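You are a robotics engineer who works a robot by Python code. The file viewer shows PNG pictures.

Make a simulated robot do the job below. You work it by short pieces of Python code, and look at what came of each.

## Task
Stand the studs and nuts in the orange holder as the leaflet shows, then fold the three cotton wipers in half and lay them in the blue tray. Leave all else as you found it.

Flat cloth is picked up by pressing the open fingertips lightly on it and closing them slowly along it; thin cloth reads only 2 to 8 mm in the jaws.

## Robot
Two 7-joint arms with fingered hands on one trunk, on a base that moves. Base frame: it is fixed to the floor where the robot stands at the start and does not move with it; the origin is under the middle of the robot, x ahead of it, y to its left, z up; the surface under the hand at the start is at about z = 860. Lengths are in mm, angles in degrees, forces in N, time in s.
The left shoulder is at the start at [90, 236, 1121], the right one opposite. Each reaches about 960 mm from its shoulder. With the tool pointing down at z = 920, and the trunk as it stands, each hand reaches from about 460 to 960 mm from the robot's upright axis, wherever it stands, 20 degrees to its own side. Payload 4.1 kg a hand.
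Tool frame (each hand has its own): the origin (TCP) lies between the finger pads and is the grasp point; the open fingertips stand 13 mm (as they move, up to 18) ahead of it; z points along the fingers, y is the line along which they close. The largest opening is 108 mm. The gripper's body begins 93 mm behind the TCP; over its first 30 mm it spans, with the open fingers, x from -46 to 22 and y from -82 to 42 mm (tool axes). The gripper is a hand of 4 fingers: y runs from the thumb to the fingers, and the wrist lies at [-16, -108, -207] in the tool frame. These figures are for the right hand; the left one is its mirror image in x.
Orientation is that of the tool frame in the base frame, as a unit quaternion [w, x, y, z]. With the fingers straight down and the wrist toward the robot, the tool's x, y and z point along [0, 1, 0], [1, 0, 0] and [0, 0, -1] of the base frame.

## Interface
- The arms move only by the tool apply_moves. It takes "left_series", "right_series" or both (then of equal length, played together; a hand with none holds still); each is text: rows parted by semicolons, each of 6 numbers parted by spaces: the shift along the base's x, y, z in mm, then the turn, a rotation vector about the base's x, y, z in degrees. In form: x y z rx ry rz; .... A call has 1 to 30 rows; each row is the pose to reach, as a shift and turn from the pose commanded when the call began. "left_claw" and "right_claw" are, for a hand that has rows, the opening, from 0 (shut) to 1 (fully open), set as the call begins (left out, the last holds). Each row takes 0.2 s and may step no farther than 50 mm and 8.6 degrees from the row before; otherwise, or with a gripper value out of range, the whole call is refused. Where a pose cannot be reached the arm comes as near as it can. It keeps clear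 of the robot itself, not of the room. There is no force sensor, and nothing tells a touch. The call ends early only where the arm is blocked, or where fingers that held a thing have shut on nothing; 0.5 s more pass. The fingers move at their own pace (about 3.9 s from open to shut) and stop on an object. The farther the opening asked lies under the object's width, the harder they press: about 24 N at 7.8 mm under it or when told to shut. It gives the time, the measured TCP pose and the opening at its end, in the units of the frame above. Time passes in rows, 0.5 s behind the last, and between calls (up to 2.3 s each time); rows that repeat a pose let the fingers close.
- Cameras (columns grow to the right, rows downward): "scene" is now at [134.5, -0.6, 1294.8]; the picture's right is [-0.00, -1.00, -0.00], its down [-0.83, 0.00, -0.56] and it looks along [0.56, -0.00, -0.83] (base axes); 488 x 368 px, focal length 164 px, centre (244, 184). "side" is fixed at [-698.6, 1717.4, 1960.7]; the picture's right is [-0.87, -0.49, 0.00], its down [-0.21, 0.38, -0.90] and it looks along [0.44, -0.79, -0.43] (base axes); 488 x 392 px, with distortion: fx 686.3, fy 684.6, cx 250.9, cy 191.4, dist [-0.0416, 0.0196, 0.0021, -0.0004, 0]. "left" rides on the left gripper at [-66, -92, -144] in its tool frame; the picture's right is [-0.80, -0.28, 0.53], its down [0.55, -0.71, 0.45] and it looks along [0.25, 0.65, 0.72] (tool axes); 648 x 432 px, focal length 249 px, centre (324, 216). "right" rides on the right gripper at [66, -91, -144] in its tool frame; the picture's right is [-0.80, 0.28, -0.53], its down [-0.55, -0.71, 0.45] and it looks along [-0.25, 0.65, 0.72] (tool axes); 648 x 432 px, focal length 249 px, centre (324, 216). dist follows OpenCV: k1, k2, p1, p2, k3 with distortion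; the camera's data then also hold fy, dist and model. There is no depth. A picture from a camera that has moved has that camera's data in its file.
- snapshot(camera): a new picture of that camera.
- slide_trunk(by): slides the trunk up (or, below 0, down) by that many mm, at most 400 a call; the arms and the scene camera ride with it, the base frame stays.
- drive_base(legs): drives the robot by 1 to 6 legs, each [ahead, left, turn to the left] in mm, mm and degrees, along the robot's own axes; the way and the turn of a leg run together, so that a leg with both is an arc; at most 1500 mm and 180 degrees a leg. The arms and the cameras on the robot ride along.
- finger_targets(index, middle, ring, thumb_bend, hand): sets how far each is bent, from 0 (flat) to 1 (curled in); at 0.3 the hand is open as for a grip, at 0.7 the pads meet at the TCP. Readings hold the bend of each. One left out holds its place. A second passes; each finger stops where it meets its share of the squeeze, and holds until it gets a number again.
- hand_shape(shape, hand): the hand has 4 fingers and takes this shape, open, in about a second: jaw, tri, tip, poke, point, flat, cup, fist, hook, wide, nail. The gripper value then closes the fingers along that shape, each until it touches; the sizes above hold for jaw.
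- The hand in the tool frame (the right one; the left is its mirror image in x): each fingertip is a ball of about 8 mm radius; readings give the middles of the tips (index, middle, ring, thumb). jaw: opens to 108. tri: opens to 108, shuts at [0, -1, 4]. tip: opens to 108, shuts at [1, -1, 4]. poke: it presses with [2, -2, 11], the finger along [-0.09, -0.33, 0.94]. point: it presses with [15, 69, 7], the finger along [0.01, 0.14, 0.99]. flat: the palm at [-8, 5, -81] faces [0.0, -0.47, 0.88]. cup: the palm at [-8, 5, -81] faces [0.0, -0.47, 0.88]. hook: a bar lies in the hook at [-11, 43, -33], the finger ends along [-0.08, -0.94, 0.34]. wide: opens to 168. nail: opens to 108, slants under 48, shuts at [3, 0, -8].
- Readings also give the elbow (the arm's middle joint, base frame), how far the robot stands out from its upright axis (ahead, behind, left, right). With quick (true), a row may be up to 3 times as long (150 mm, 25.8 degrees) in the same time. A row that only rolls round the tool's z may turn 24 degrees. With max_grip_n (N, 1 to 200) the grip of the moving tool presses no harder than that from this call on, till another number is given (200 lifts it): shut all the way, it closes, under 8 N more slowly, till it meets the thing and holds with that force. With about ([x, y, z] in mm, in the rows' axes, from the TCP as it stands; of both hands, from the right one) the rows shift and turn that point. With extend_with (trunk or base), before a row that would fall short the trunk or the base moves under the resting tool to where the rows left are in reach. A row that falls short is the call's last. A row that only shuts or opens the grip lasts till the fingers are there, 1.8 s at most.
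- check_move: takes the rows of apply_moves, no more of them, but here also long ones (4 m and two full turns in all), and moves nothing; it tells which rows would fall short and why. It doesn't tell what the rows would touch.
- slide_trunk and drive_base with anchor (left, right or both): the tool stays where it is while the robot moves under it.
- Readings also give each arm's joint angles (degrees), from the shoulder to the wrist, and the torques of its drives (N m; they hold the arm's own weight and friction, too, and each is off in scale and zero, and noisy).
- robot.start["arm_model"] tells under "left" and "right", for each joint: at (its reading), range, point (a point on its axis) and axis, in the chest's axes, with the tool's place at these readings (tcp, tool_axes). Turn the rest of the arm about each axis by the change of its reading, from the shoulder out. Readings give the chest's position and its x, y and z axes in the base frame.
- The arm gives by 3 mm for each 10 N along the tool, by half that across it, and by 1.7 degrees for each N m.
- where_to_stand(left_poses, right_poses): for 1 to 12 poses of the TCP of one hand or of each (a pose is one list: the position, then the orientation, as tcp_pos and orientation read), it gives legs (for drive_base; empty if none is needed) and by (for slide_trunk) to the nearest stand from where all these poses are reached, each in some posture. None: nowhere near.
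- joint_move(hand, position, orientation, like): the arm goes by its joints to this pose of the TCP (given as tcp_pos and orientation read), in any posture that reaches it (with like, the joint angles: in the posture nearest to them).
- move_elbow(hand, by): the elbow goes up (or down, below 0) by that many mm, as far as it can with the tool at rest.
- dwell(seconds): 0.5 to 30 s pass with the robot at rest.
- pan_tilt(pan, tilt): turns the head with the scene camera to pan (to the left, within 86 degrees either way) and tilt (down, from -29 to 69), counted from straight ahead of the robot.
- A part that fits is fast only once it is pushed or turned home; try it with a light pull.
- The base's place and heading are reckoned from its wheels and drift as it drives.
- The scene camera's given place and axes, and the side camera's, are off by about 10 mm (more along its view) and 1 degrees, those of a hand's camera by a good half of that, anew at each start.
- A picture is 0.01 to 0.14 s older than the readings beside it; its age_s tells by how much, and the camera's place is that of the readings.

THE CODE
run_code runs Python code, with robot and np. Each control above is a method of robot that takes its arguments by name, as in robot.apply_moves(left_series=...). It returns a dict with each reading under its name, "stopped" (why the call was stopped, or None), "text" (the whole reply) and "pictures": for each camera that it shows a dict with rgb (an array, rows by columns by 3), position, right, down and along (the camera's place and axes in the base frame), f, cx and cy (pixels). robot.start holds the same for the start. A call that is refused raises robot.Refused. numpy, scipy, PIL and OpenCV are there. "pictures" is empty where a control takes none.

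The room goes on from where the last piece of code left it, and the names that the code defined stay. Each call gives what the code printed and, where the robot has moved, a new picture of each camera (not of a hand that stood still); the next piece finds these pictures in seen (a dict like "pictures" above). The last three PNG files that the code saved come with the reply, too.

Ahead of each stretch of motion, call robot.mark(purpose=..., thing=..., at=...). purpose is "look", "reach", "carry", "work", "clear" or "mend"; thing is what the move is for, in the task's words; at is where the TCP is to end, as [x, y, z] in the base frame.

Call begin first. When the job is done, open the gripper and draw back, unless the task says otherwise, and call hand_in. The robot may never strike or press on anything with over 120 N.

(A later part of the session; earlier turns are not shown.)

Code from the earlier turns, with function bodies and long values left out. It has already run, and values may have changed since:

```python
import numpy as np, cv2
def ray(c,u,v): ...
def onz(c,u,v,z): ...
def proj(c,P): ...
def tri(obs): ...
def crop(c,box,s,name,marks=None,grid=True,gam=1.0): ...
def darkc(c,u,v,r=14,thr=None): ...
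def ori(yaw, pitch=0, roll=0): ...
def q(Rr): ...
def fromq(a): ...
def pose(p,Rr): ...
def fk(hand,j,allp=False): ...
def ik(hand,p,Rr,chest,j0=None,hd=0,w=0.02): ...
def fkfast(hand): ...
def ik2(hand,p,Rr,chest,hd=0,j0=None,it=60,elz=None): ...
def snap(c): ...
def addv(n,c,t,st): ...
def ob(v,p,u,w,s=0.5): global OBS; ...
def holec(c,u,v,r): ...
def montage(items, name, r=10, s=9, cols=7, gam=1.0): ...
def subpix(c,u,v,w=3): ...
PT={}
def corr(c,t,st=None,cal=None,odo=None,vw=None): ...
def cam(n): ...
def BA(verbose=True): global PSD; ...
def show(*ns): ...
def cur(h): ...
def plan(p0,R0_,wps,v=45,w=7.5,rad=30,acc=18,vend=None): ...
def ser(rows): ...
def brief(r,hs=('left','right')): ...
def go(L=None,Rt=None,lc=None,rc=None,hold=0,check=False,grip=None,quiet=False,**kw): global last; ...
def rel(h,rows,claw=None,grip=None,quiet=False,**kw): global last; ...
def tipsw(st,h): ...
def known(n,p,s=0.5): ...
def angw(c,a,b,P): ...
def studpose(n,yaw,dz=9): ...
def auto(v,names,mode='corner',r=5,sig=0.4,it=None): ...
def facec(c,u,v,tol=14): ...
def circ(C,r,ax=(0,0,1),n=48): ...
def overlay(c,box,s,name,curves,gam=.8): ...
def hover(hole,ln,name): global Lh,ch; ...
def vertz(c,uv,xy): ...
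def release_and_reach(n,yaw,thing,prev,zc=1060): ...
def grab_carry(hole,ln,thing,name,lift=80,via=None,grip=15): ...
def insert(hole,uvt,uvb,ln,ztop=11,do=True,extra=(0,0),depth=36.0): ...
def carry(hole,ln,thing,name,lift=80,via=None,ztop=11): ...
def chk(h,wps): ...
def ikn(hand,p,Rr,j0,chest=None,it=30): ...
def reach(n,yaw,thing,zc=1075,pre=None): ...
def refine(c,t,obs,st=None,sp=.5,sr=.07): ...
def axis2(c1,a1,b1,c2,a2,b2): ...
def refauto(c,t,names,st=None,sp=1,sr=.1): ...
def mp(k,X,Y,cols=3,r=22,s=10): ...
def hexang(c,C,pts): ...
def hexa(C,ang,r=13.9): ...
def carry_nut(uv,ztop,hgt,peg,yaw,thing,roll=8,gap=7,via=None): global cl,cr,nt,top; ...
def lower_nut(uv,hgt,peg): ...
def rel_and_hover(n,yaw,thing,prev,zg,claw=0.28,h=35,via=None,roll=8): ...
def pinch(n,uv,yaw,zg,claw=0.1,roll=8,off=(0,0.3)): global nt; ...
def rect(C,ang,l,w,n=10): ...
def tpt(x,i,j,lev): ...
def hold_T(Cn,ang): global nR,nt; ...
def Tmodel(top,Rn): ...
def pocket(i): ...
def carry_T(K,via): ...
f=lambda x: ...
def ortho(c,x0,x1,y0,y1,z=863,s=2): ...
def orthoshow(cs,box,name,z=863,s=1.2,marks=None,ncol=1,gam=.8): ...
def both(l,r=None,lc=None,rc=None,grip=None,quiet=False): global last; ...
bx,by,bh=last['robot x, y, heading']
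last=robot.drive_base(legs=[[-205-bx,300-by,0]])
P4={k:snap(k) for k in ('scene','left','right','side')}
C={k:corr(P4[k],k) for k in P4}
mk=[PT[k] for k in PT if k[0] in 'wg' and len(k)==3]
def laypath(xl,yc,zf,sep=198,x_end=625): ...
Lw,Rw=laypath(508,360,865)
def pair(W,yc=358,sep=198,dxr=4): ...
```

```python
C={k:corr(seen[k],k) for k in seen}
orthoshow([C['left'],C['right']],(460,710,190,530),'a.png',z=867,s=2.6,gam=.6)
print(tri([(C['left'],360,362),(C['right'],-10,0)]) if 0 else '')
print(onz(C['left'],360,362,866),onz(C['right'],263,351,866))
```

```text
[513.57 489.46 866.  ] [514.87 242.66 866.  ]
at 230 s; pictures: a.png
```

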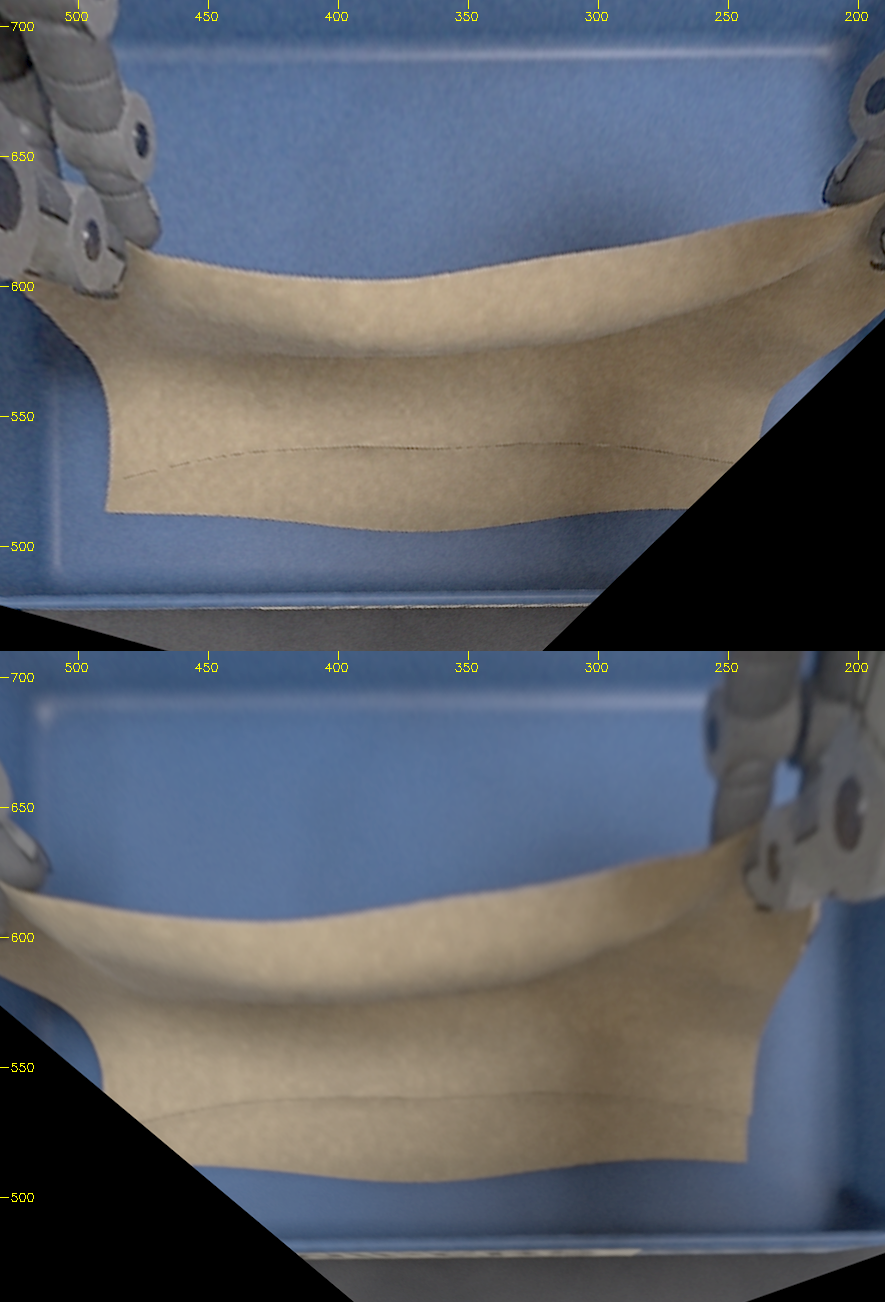

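```python
go(**pair([(610,903),(629,886)],dxr=1),v=22,acc=10,rad=25)
print(tipsw(last,'left').round(1),tipsw(last,'right').round(1))
```

```text
t 232.1 stopped None
left [629.0, 456.7, 886.5] rot [ 0.2  0.1 -1. ] w 0.0 tips [[-10.0, 10.0, 5.9], [9.1, 11.9, 1.0], [26.9, -4.0, -70.8], [-1.5, -1.2, 2.8]] elbow [247.0, 674.0, 1176.0] j [91.3, 43.4, -99.0, 80.1, 65.5, -49.1, 70.4]
right [629.8, 258.6, 885.8] rot [-0.2  0.2  5.2] w 4.8 tips [[10.1, 14.4, 4.3], [-10.2, 9.5, 3.4], [-27.5, -4.3, -71.7], [3.6, 0.8, 0.4]] elbow [267.0, 34.0, 1182.0] j [96.1, 29.9, -100.7, 48.5, -88.0, 46.0, -141.0]
[[638.8 446.6 880.5]
 [641.1 465.6 885.5]
 [625.6 483.4 957.4]
 [627.8 455.2 883.7]] [[643.2 269.9 881.4]
 [640.2 249.3 882.4]
 [628.3 231.1 957.6]
 [630.3 262.3 885.4]]
at 232 s; pictures: scene, right, left, side
```

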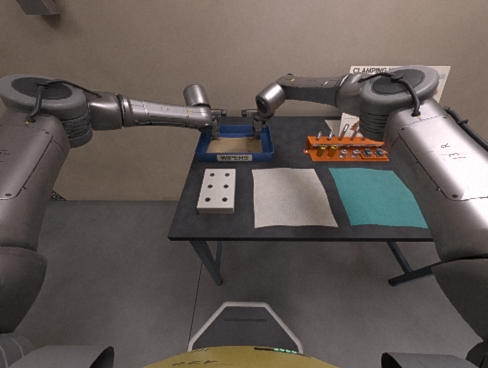

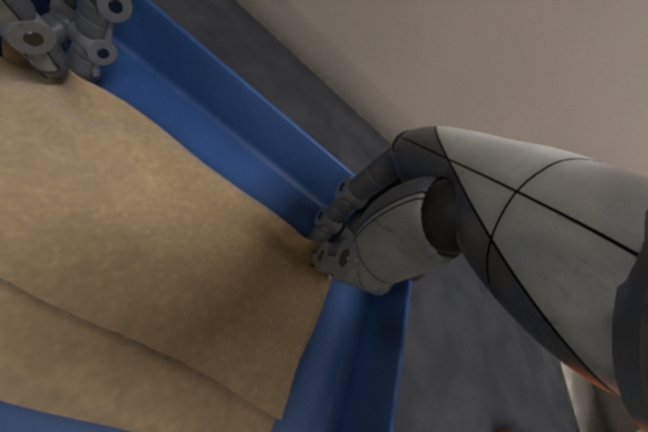

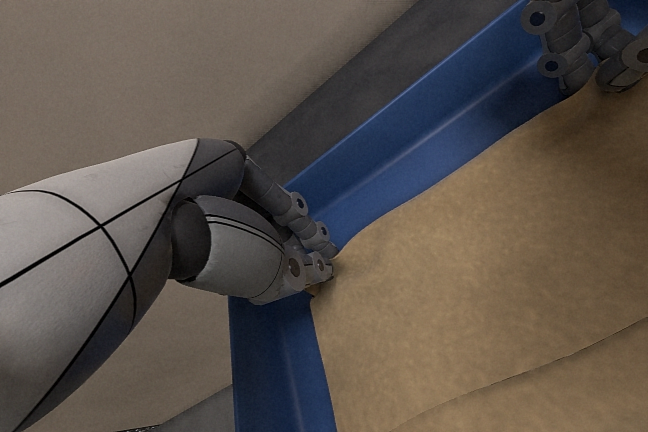

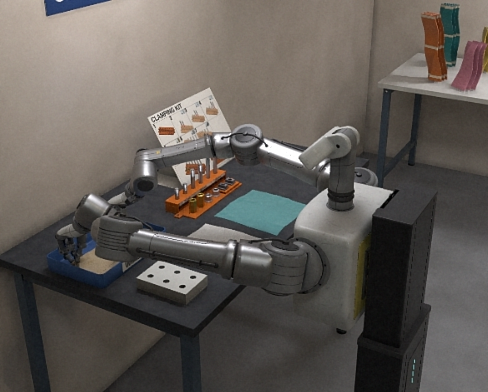

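```python
robot.mark(purpose="clear",thing="tan wiper",at=[600,259,950])
both([[0,0,0]]*5+[[0,0,4],[0,0,12],[-2,0,26],[-10,0,44],[-22,0,58],[-30,0,64]],lc=.3,rc=.3)
```

```text
t 235.8 stopped None
left [599.2, 456.8, 950.2] rot [ 0.2 -0.1 -1. ] w 34.7 tips [[-10.2, 24.3, 3.8], [10.3, 23.4, 3.9], [25.9, -7.9, -59.8], [1.9, -25.6, 2.9]] elbow [229.0, 696.0, 1221.0] j [97.1, 49.0, -98.3, 89.4, 68.2, -53.8, 72.1]
right [600.2, 258.4, 950.1] rot [-0.2  0.1  5.2] w 31.4 tips [[9.0, 24.1, 3.7], [-9.8, 24.3, 4.3], [-27.0, -9.0, -59.2], [-1.9, -23.8, 3.1]] elbow [253.0, 10.0, 1234.0] j [102.4, 35.7, -100.6, 58.9, -88.6, 50.2, -135.9]
at 236 s; pictures: scene, right, left, side
```

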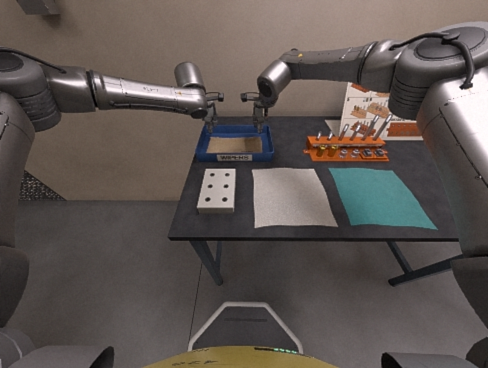

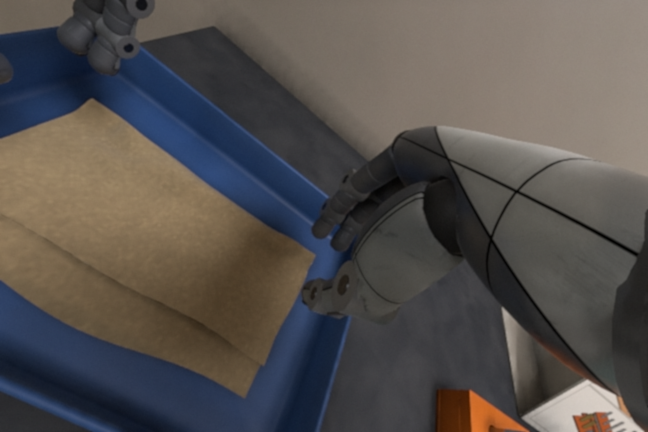

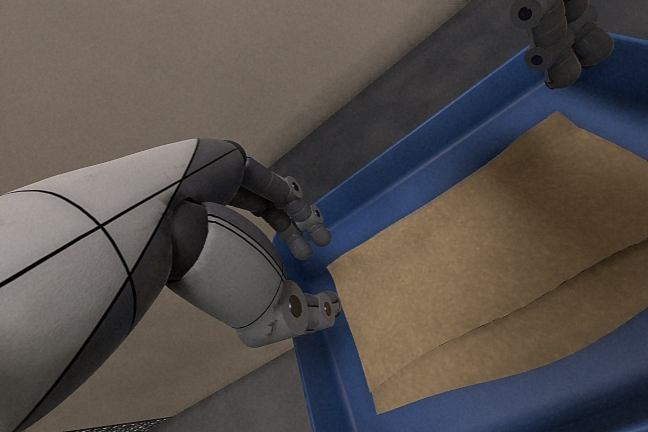

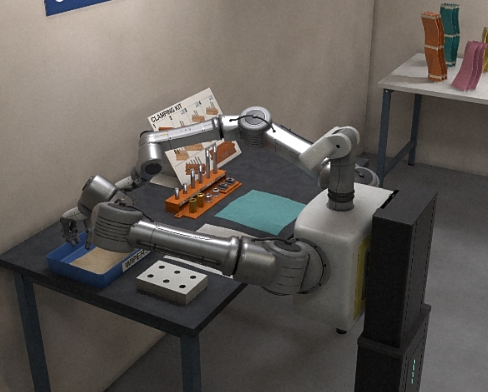

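```python
P5={k:snap(k) for k in ('scene','left','right','side')}
C={k:corr(P5[k],k) for k in P5}
orthoshow([C['left'],C['right']],(470,700,190,530),'a.png',z=868,s=2.6,gam=.6)
print(tri([(C['left'],328,267),(C['right'],92,98)]),tri([(C['left'],556,111),(C['right'],315,254)]))
```

```text
(array([633.59, 474.59, 889.01]), [array([-0.4, -0.9]), array([-1.1,  0.7])]) (array([645.06, 244.91, 884.11]), [array([-0.3, -0.5]), array([-0.3,  0.4])])
at 236 s; pictures: a.png
```

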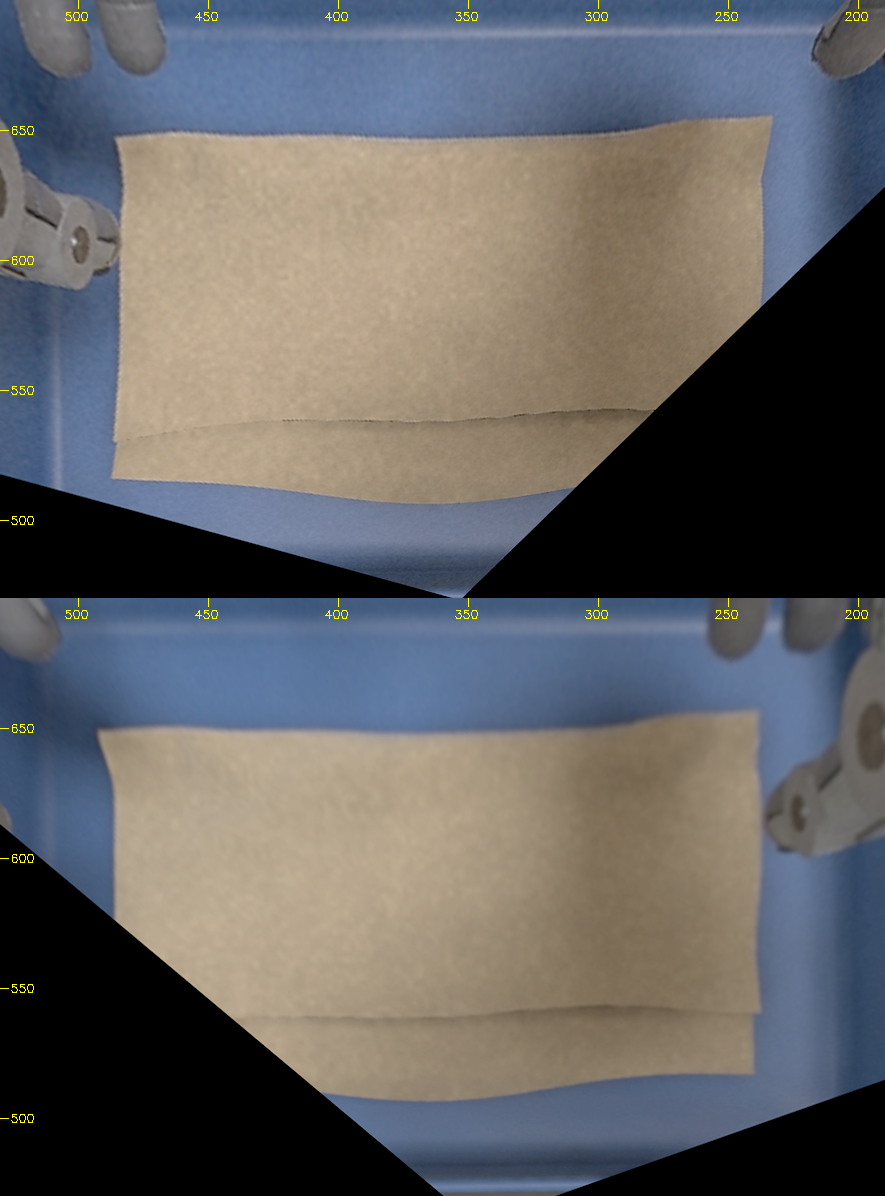

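```python
robot.mark(purpose="work",thing="tan wiper",at=[580,266,879])
go(L=[(np.array([576,452,905.]),None),(np.array([574,452,878.]),None)],Rt=[(np.array([583,266,905.]),None),(np.array([581,266,878.]),None)],v=22,acc=8,vend=2)
print(tipsw(last,'left').round(1),tipsw(last,'right').round(1),last['left_joint torques'],last['right_joint torques'])
```

```text
t 237.9 stopped None
left [573.3, 451.7, 879.1] rot [ 0.2 -0.2 -1. ] w 34.6 tips [[-10.2, 24.3, 3.8], [10.3, 23.4, 3.9], [25.9, -7.9, -59.8], [1.9, -25.6, 2.9]] elbow [232.0, 707.0, 1185.0] j [91.4, 49.0, -100.5, 94.6, 57.4, -52.1, 81.8]
right [580.7, 266.3, 879.1] rot [-0.2  0.1  5.2] w 31.6 tips [[9.0, 24.1, 3.7], [-9.8, 24.3, 4.3], [-27.0, -9.0, -59.2], [-1.9, -23.8, 3.1]] elbow [259.0, 16.0, 1213.0] j [100.1, 33.8, -105.5, 63.5, -93.9, 44.6, -126.4]
[[597.4 441.1 875.3]
 [596.9 461.6 875.3]
 [565.7 477.6 939. ]
 [547.7 454.  876.1]] [[603.9 277.4 875.3]
 [605.8 258.7 874.8]
 [574.3 238.9 938.4]
 [557.2 262.2 876. ]] [34.99, 5.28, 5.14, -1.01, -1.25, 0.3, -0.13] [24.09, 6.36, 6.6, -3.37, 0.62, -0.39, 0.04]
at 238 s; pictures: scene, right, left, side
```

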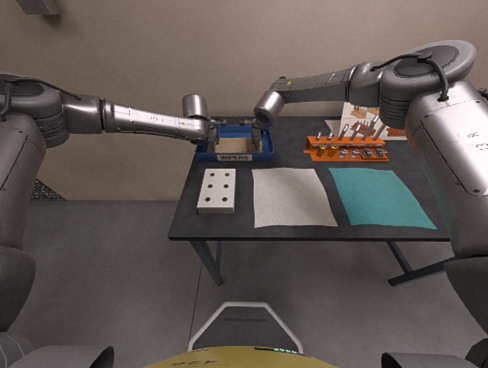

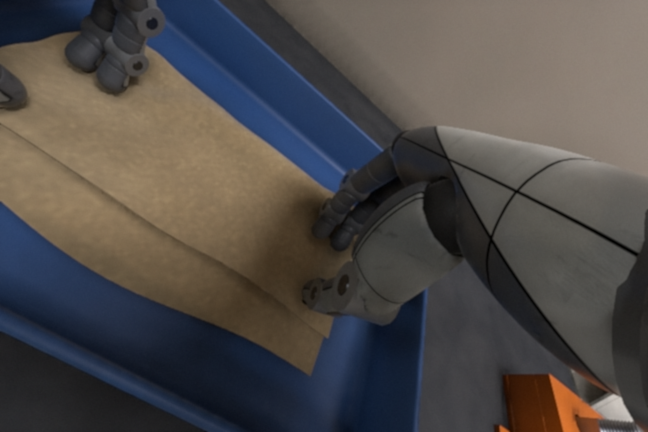

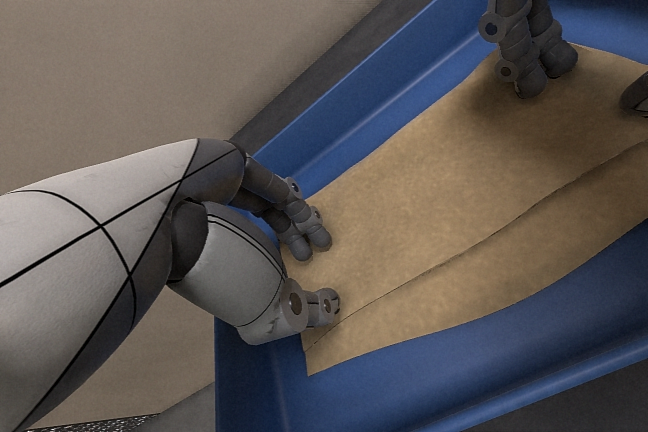

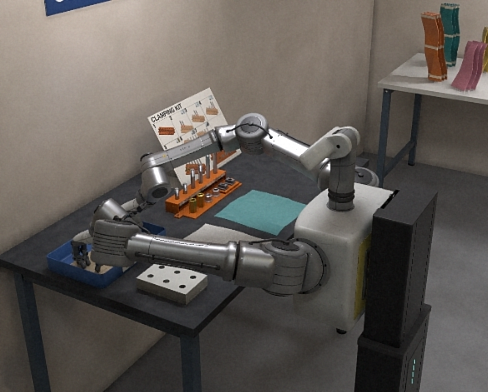

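```python
C0={k:corr(seen[k],k) for k in ('left','right')}
both([[-3,0,0],[-6.5,0,0],[-9,0,0]],[[-4,0,0],[-8.5,0,0],[-12,0,0]])
C={k:corr(snap(k),k) for k in ('left','right')}
orthoshow([C0['left'],C['left'],C0['right'],C['right']],(470,680,215,510),'a.png',z=867,s=2.2,gam=.6,ncol=2)
```

```text
t 239.6 stopped None
left [564.5, 452.0, 878.9] rot [ 0.2 -0.2 -1.1] w 25.2 tips [[-10.1, 19.0, 3.7], [9.7, 18.3, 4.8], [27.3, -8.0, -60.9], [1.1, -19.9, 2.0]] elbow [229.0, 712.0, 1185.0] j [91.2, 49.9, -100.4, 96.8, 56.2, -52.8, 83.0]
right [568.8, 266.2, 879.1] rot [-0.2  0.   5.2] w 33.0 tips [[9.0, 24.1, 3.7], [-8.1, 24.6, 4.2], [-27.0, -9.0, -59.2], [-1.9, -23.8, 3.1]] elbow [256.0, 11.0, 1220.0] j [101.0, 34.9, -106.1, 66.9, -95.5, 44.6, -123.2]
at 240 s; pictures: scene, right, left, side, a.png
```

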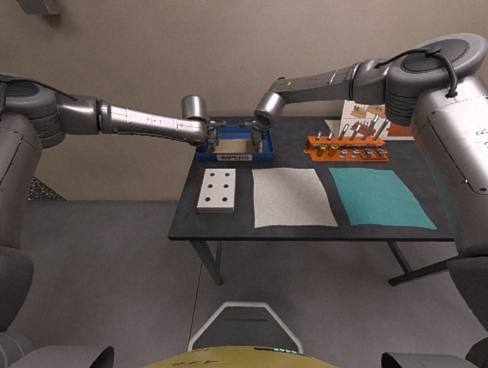

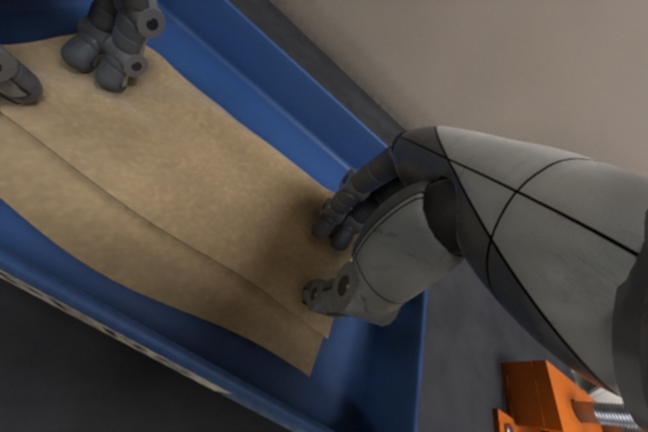

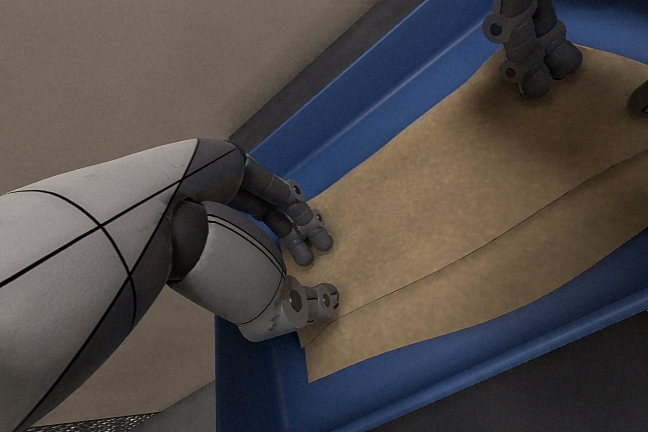

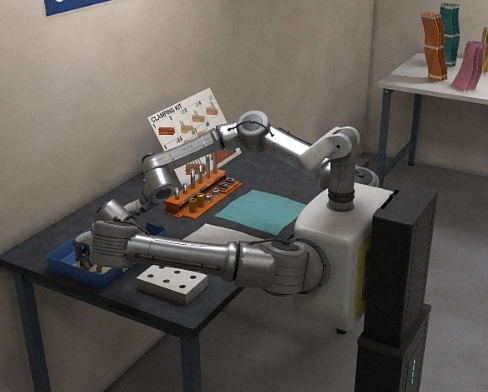

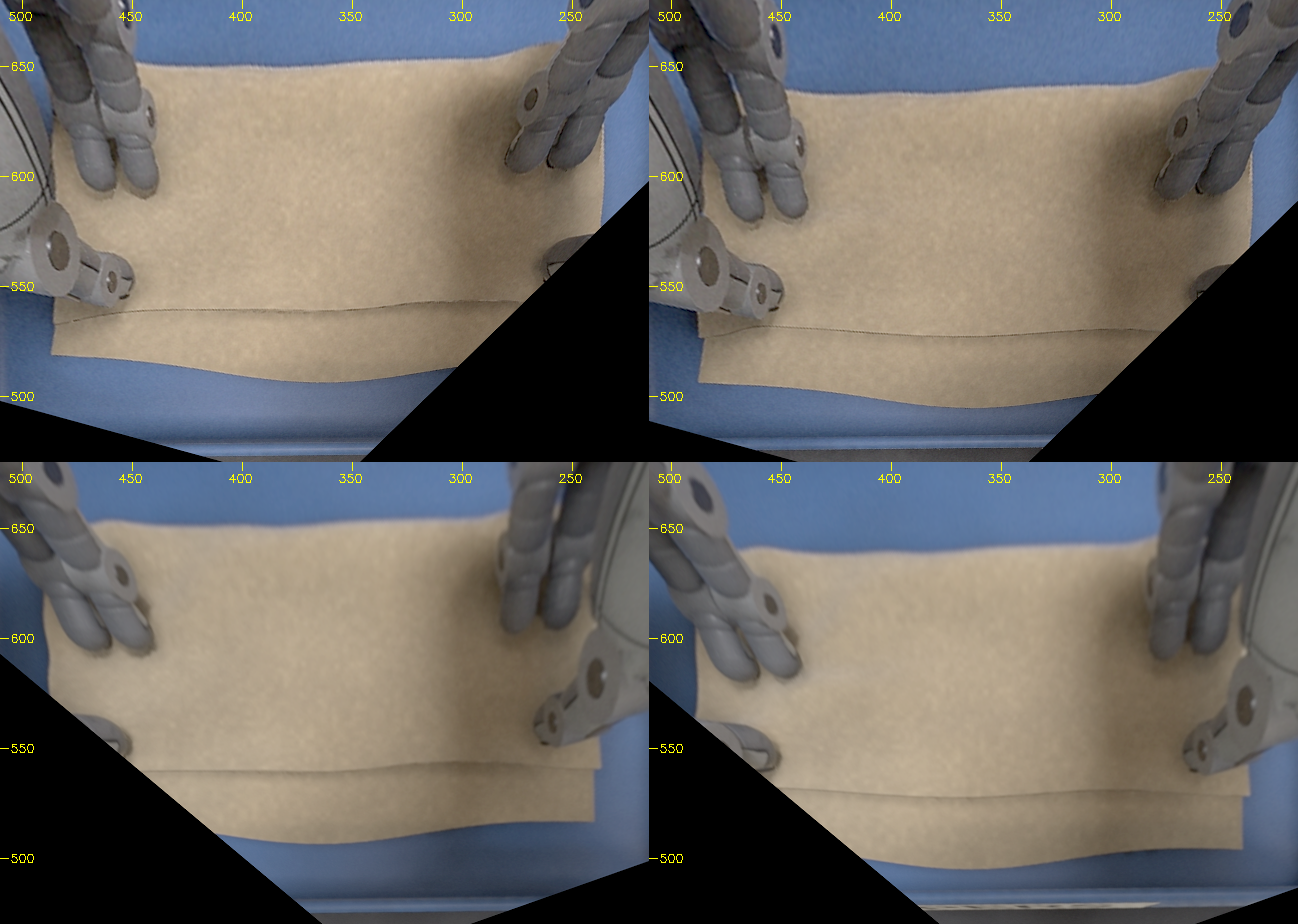

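```python
robot.mark(purpose="mend",thing="tan wiper",at=[545,365,895])
both([[4,0,0],[11,0,0],[19,0,0],[25,0,0],[26,0,4],[26,0,14],[24,0,26]],[[4,0,0],[11,0,0],[19,0,0],[25,0,0],[26,0,5],[26,0,22],[24,0,48]])
C={k:corr(snap(k),k) for k in ('left','right')}
orthoshow([C['left'],C['right']],(470,700,215,510),'a.png',z=867,s=2.2,gam=.6,ncol=2)
print(last['left_bend'],last['right_bend'])
```

```text
t 241.5 stopped None
left [588.0, 452.3, 904.0] rot [ 0.2 -0.1 -1. ] w 33.7 tips [[-10.3, 23.2, 3.9], [10.1, 23.9, 3.8], [27.4, -7.4, -58.8], [0.4, -24.1, 3.1]] elbow [233.0, 700.0, 1197.0] j [93.3, 48.4, -99.5, 91.6, 61.9, -52.4, 77.5]
right [593.2, 266.0, 926.7] rot [-0.2  0.1  5.2] w 32.6 tips [[9.0, 24.1, 3.7], [-9.6, 24.3, 4.3], [-27.0, -9.0, -59.2], [-2.0, -24.5, 3.1]] elbow [255.0, 15.0, 1228.0] j [102.0, 34.7, -102.5, 60.4, -90.0, 48.3, -132.6]
[0.59, 0.58, 0.95, 0.57] [0.58, 0.58, 0.95, 0.58]
at 241 s; pictures: scene, right, left, side, a.png
```

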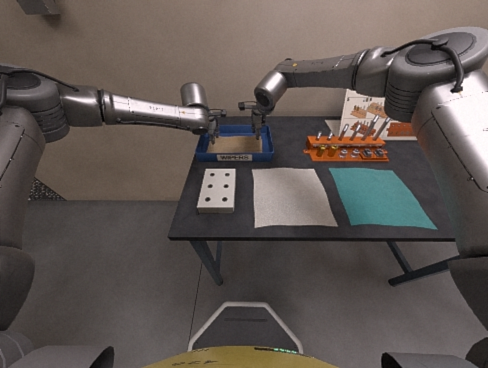

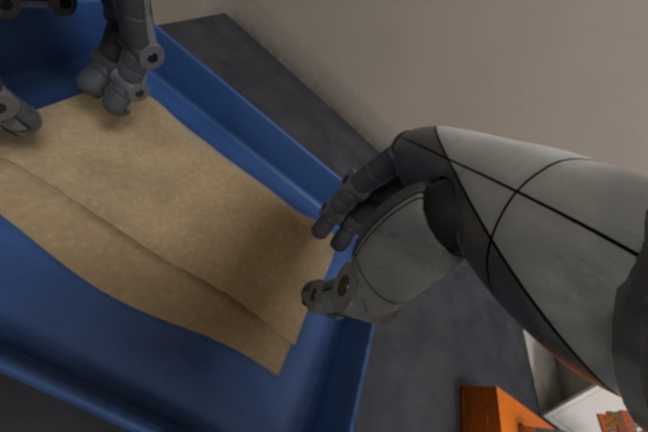

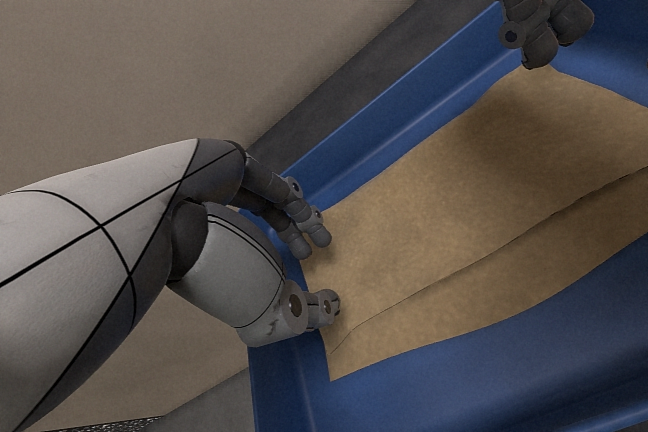

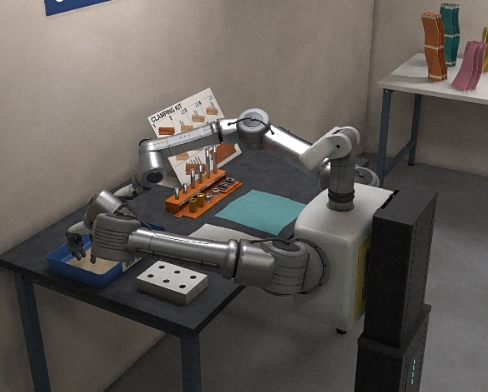

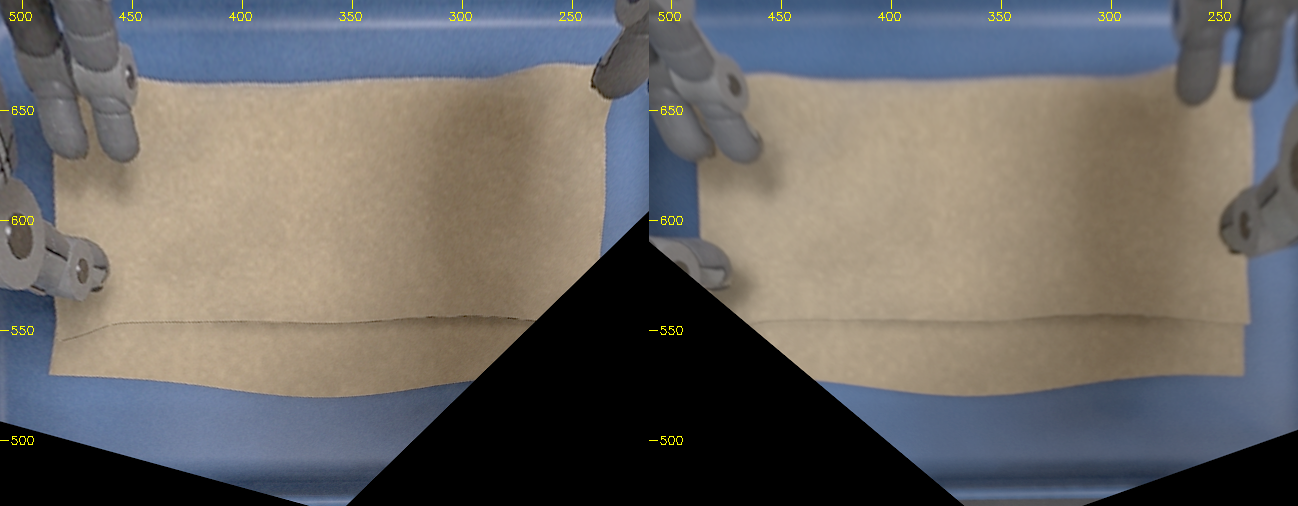

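```python
last=robot.finger_targets(index=.54,middle=.54,thumb_bend=.66,hand='left')
tp=np.array(last['left_fingertips']);print(tp,last['left_bend'])
Rp=ori(0,pitch=-2.8)
tgt=np.array([531,362,872.0])-Rp.apply(tp[3])
print(tgt,(tgt+Rp.apply(tp)).round(1))
go(L=[(tgt+[0,0,22],Rp),(tgt,Rp)],Rt=[(np.array([575,225,955.]),None),(np.array([545,165,965.]),None)],v=25,acc=9,vend=2,rad=15)
print(tipsw(last,'left').round(1),last['left_joint torques'])
```

```text
[[ -9.1  28.7   3.2]
 [ 11.1  28.9   4.1]
 [ 27.4  -7.4 -58.8]
 [  0.  -14.3   3.2]] [0.54, 0.54, 0.95, 0.65]
[545.13 362.   875.89] [[573.9 352.9 874.1]
 [574.2 373.1 873.2]
 [534.9 389.4 934.3]
 [531.  362.  872. ]]
t 245.1 stopped None
left [545.2, 361.0, 879.0] rot [ 0.2 -2.6 -0.2] w 29.0 tips [[-9.1, 28.7, 3.2], [11.1, 28.9, 4.1], [27.4, -7.4, -58.8], [0.0, -14.3, 3.2]] elbow [252.0, 659.0, 1178.0] j [92.3, 41.3, -99.1, 98.1, 51.3, -60.1, 93.7]
right [544.5, 164.3, 965.1] rot [-0.2  0.1  5.2] w 32.6 tips [[9.0, 24.1, 3.7], [-9.6, 24.3, 4.3], [-27.0, -9.0, -59.2], [-2.0, -24.5, 3.1]] elbow [208.0, -85.0, 1271.0] j [105.6, 52.1, -104.5, 78.5, -90.9, 47.6, -132.0]
[[574.  351.8 877.1]
 [574.3 372.  876.2]
 [535.2 388.3 937.5]
 [531.1 361.1 875.2]] [32.19, 5.9, 4.65, -0.38, -0.87, 0.18, -0.15]
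at 245 s; pictures: scene, right, left, side
```

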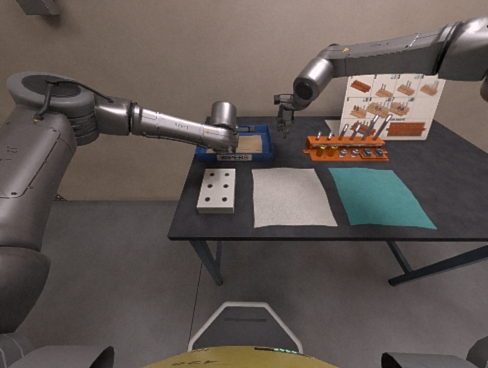

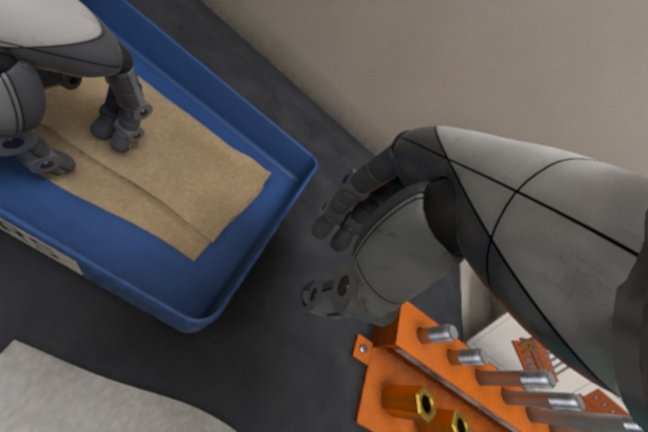

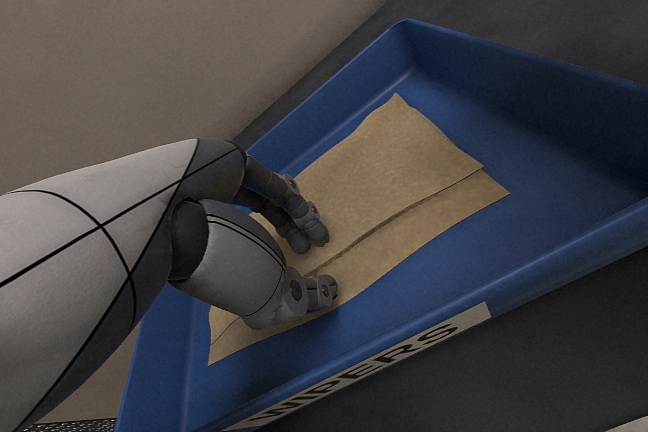

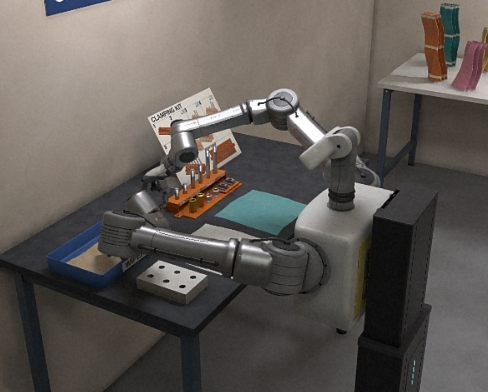

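```python
C0={k:corr(seen[k],k) for k in ('left','right')}
last=robot.finger_targets(index=.62,middle=.62,hand='left')
brief(last,['left']);print(tipsw(last,'left').round(1),last['left_bend'])
C={k:corr(snap(k),k) for k in ('left','right')}
orthoshow([C0['left'],C['left'],C0['right'],C['right']],(490,690,215,510),'a.png',z=867,s=2.2,gam=.6,ncol=2)
```

```text
t 246.0 stopped None
left [545.2, 361.0, 879.0] rot [ 0.1 -2.7 -0.2] w 18.8 tips [[-9.1, 18.5, 4.8], [10.3, 18.7, 3.8], [27.4, -7.4, -58.8], [0.0, -14.3, 3.2]] elbow [252.0, 659.0, 1178.0] j [92.3, 41.3, -99.2, 98.1, 51.3, -60.1, 93.8]
[[563.9 351.9 875.1]
 [564.1 371.3 876.1]
 [535.1 388.3 937.4]
 [531.1 361.  875.1]] [0.62, 0.62, 0.95, 0.65]
at 246 s; pictures: scene, left, side, a.png
```

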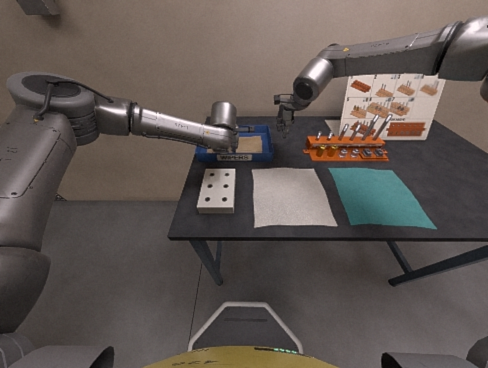

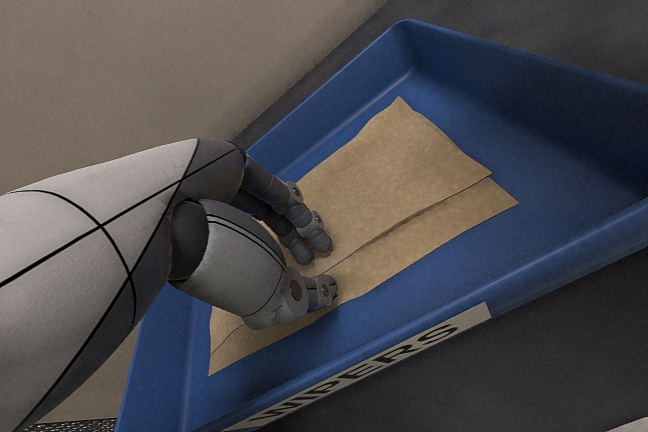

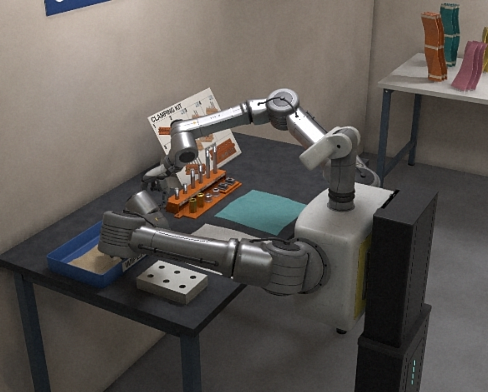

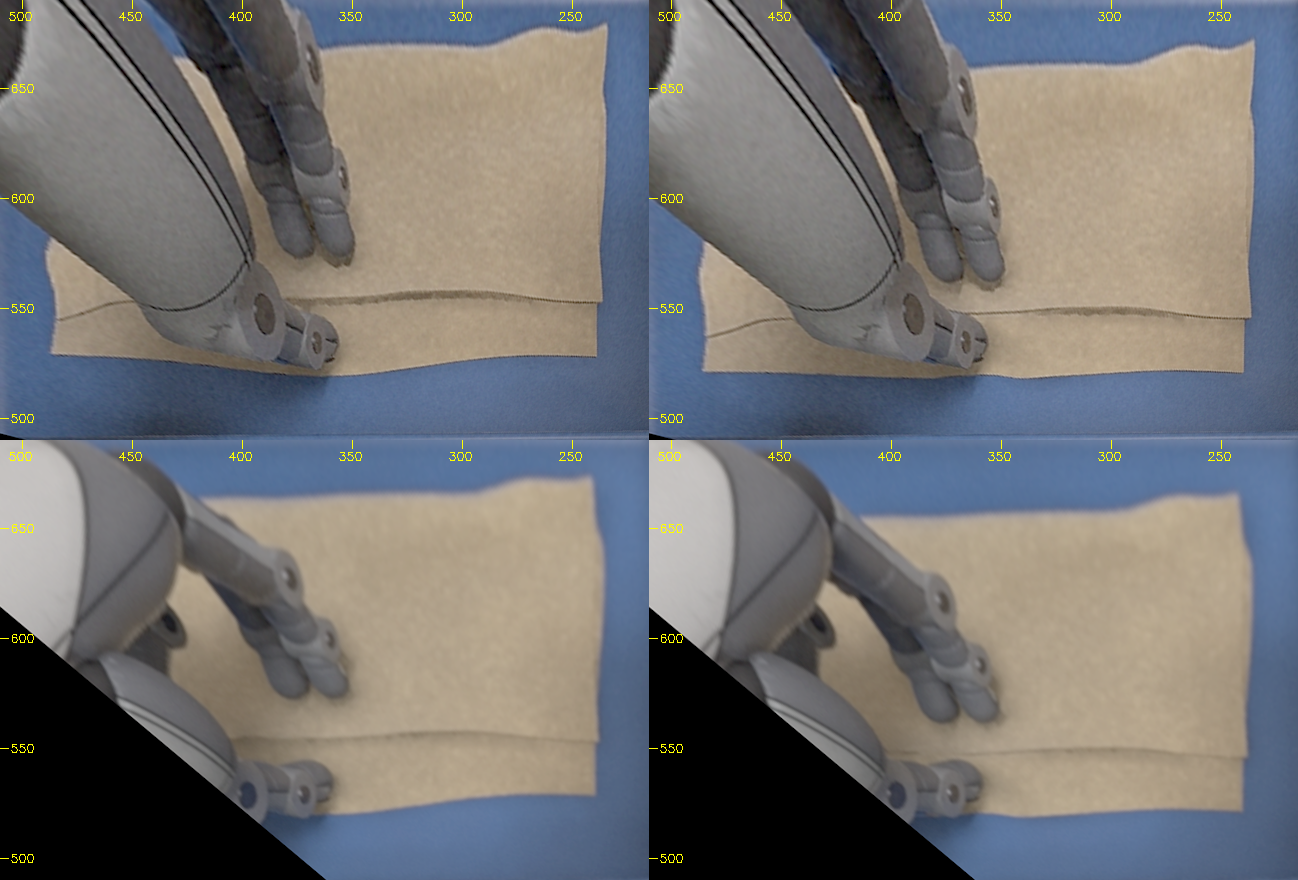

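```python
robot.mark(purpose="mend",thing="tan wiper",at=[616,268,884])
pl,_=cur('left')
rel('left',[[0,0,4],[0,0,11]],quiet=True)
go(L=[(pl+[15,20,26],ori(0,pitch=-1)),(np.array([618,452,904.]),ori(-2))],Rt=[(np.array([590,235,945.]),None),(np.array([620,268,904.]),ori(3))],lc=.3,v=28,acc=12,rad=20)
C={k:corr(snap(k),k) for k in ('left','right')}
orthoshow([C['left'],C['right']],(490,700,215,510),'a.png',z=867,s=2.2,gam=.6,ncol=2)
```

```text
t 249.5 stopped None
left [618.1, 452.5, 904.5] rot [-0.2 -0.4 -1.7] w 31.2 tips [[-9.9, 23.8, 4.0], [9.3, 24.4, 4.4], [27.4, -7.4, -58.8], [2.3, -23.9, 3.2]] elbow [242.0, 682.0, 1190.0] j [93.0, 45.4, -99.0, 84.0, 65.4, -49.9, 71.8]
right [619.5, 268.1, 904.6] rot [ 0.2 -0.3  3.2] w 32.6 tips [[9.0, 24.1, 3.7], [-9.6, 24.3, 4.3], [-27.0, -9.0, -59.2], [-2.0, -24.5, 3.1]] elbow [263.0, 35.0, 1203.0] j [99.2, 30.6, -102.4, 52.3, -89.1, 47.3, -134.7]
at 250 s; pictures: scene, right, left, side, a.png
```

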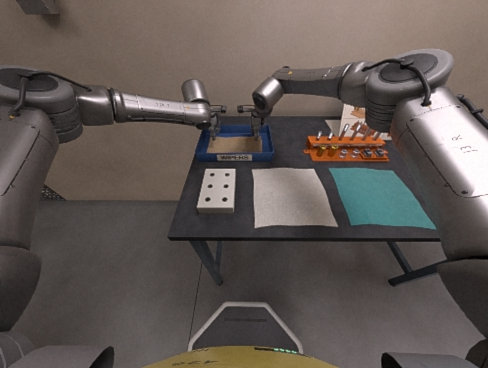

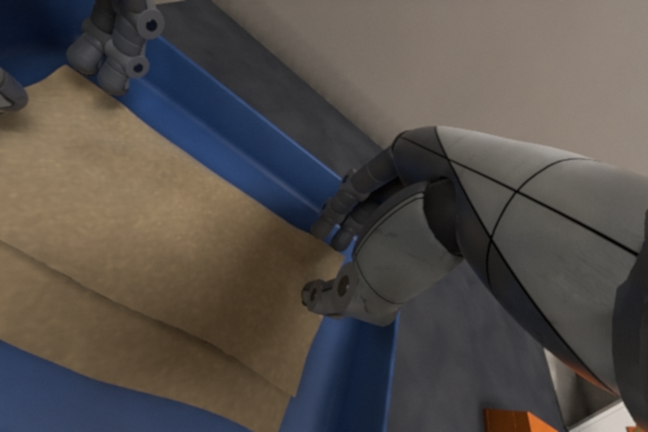

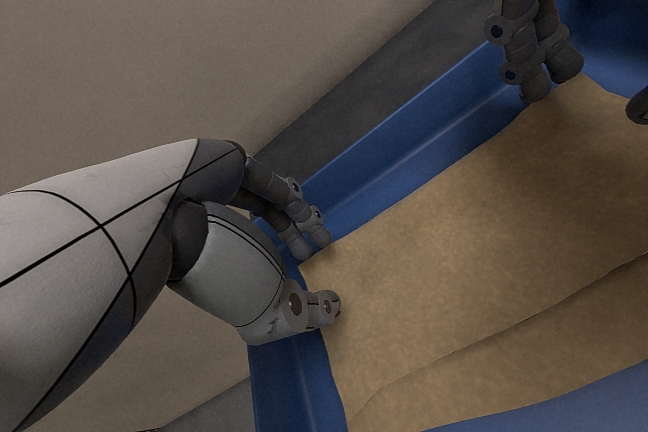

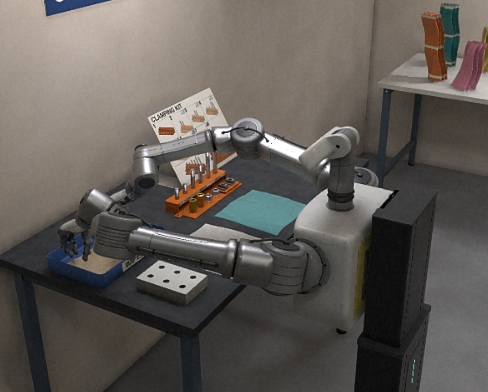

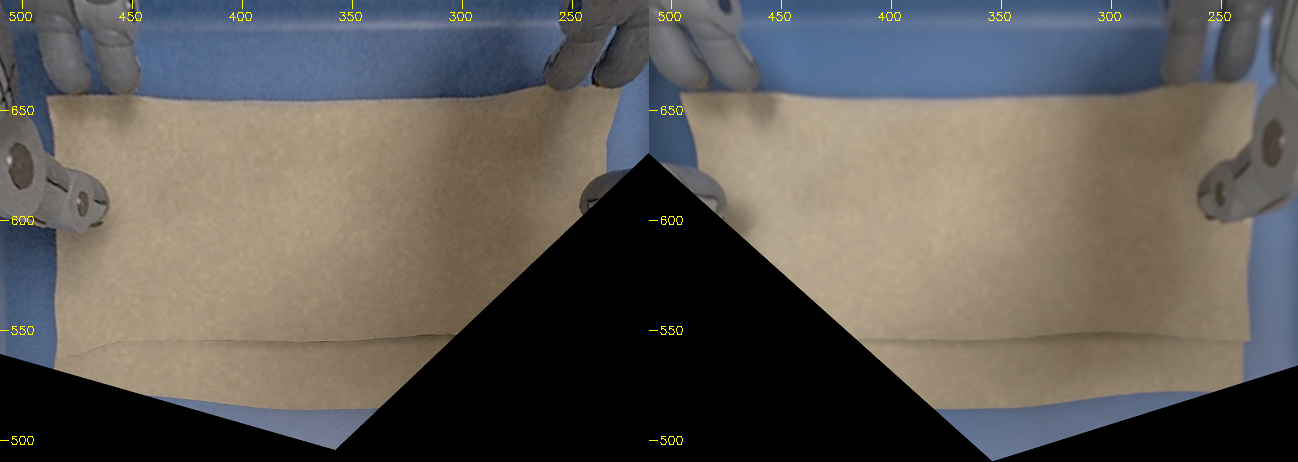

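```python
C0=C
both([[-1,0,-10],[-2,0,-18],[-2,0,-21],[-5,0,-21],[-9,0,-21],[-13,0,-21],[-16,0,-21]])
C={k:corr(snap(k),k) for k in ('left','right')}
orthoshow([C0['left'],C['left'],C0['right'],C['right']],(490,690,215,510),'a.png',z=867,s=2.2,gam=.6,ncol=2)
```

```text
t 251.4 stopped None
left [602.0, 452.6, 883.1] rot [-0.2 -0.4 -1.6] w 31.2 tips [[-9.9, 23.8, 4.0], [9.3, 24.4, 4.4], [27.4, -7.4, -58.8], [2.3, -23.9, 3.2]] elbow [239.0, 694.0, 1178.0] j [90.9, 46.6, -99.0, 87.8, 60.7, -50.2, 76.0]
right [604.1, 267.3, 883.1] rot [ 0.2 -0.3  3.2] w 32.6 tips [[9.0, 24.1, 3.7], [-9.6, 24.3, 4.3], [-27.0, -9.0, -59.2], [-2.0, -24.5, 3.1]] elbow [263.0, 28.0, 1202.0] j [98.9, 31.6, -104.0, 57.1, -92.2, 45.6, -129.3]
at 251 s; pictures: scene, right, left, side, a.png
```

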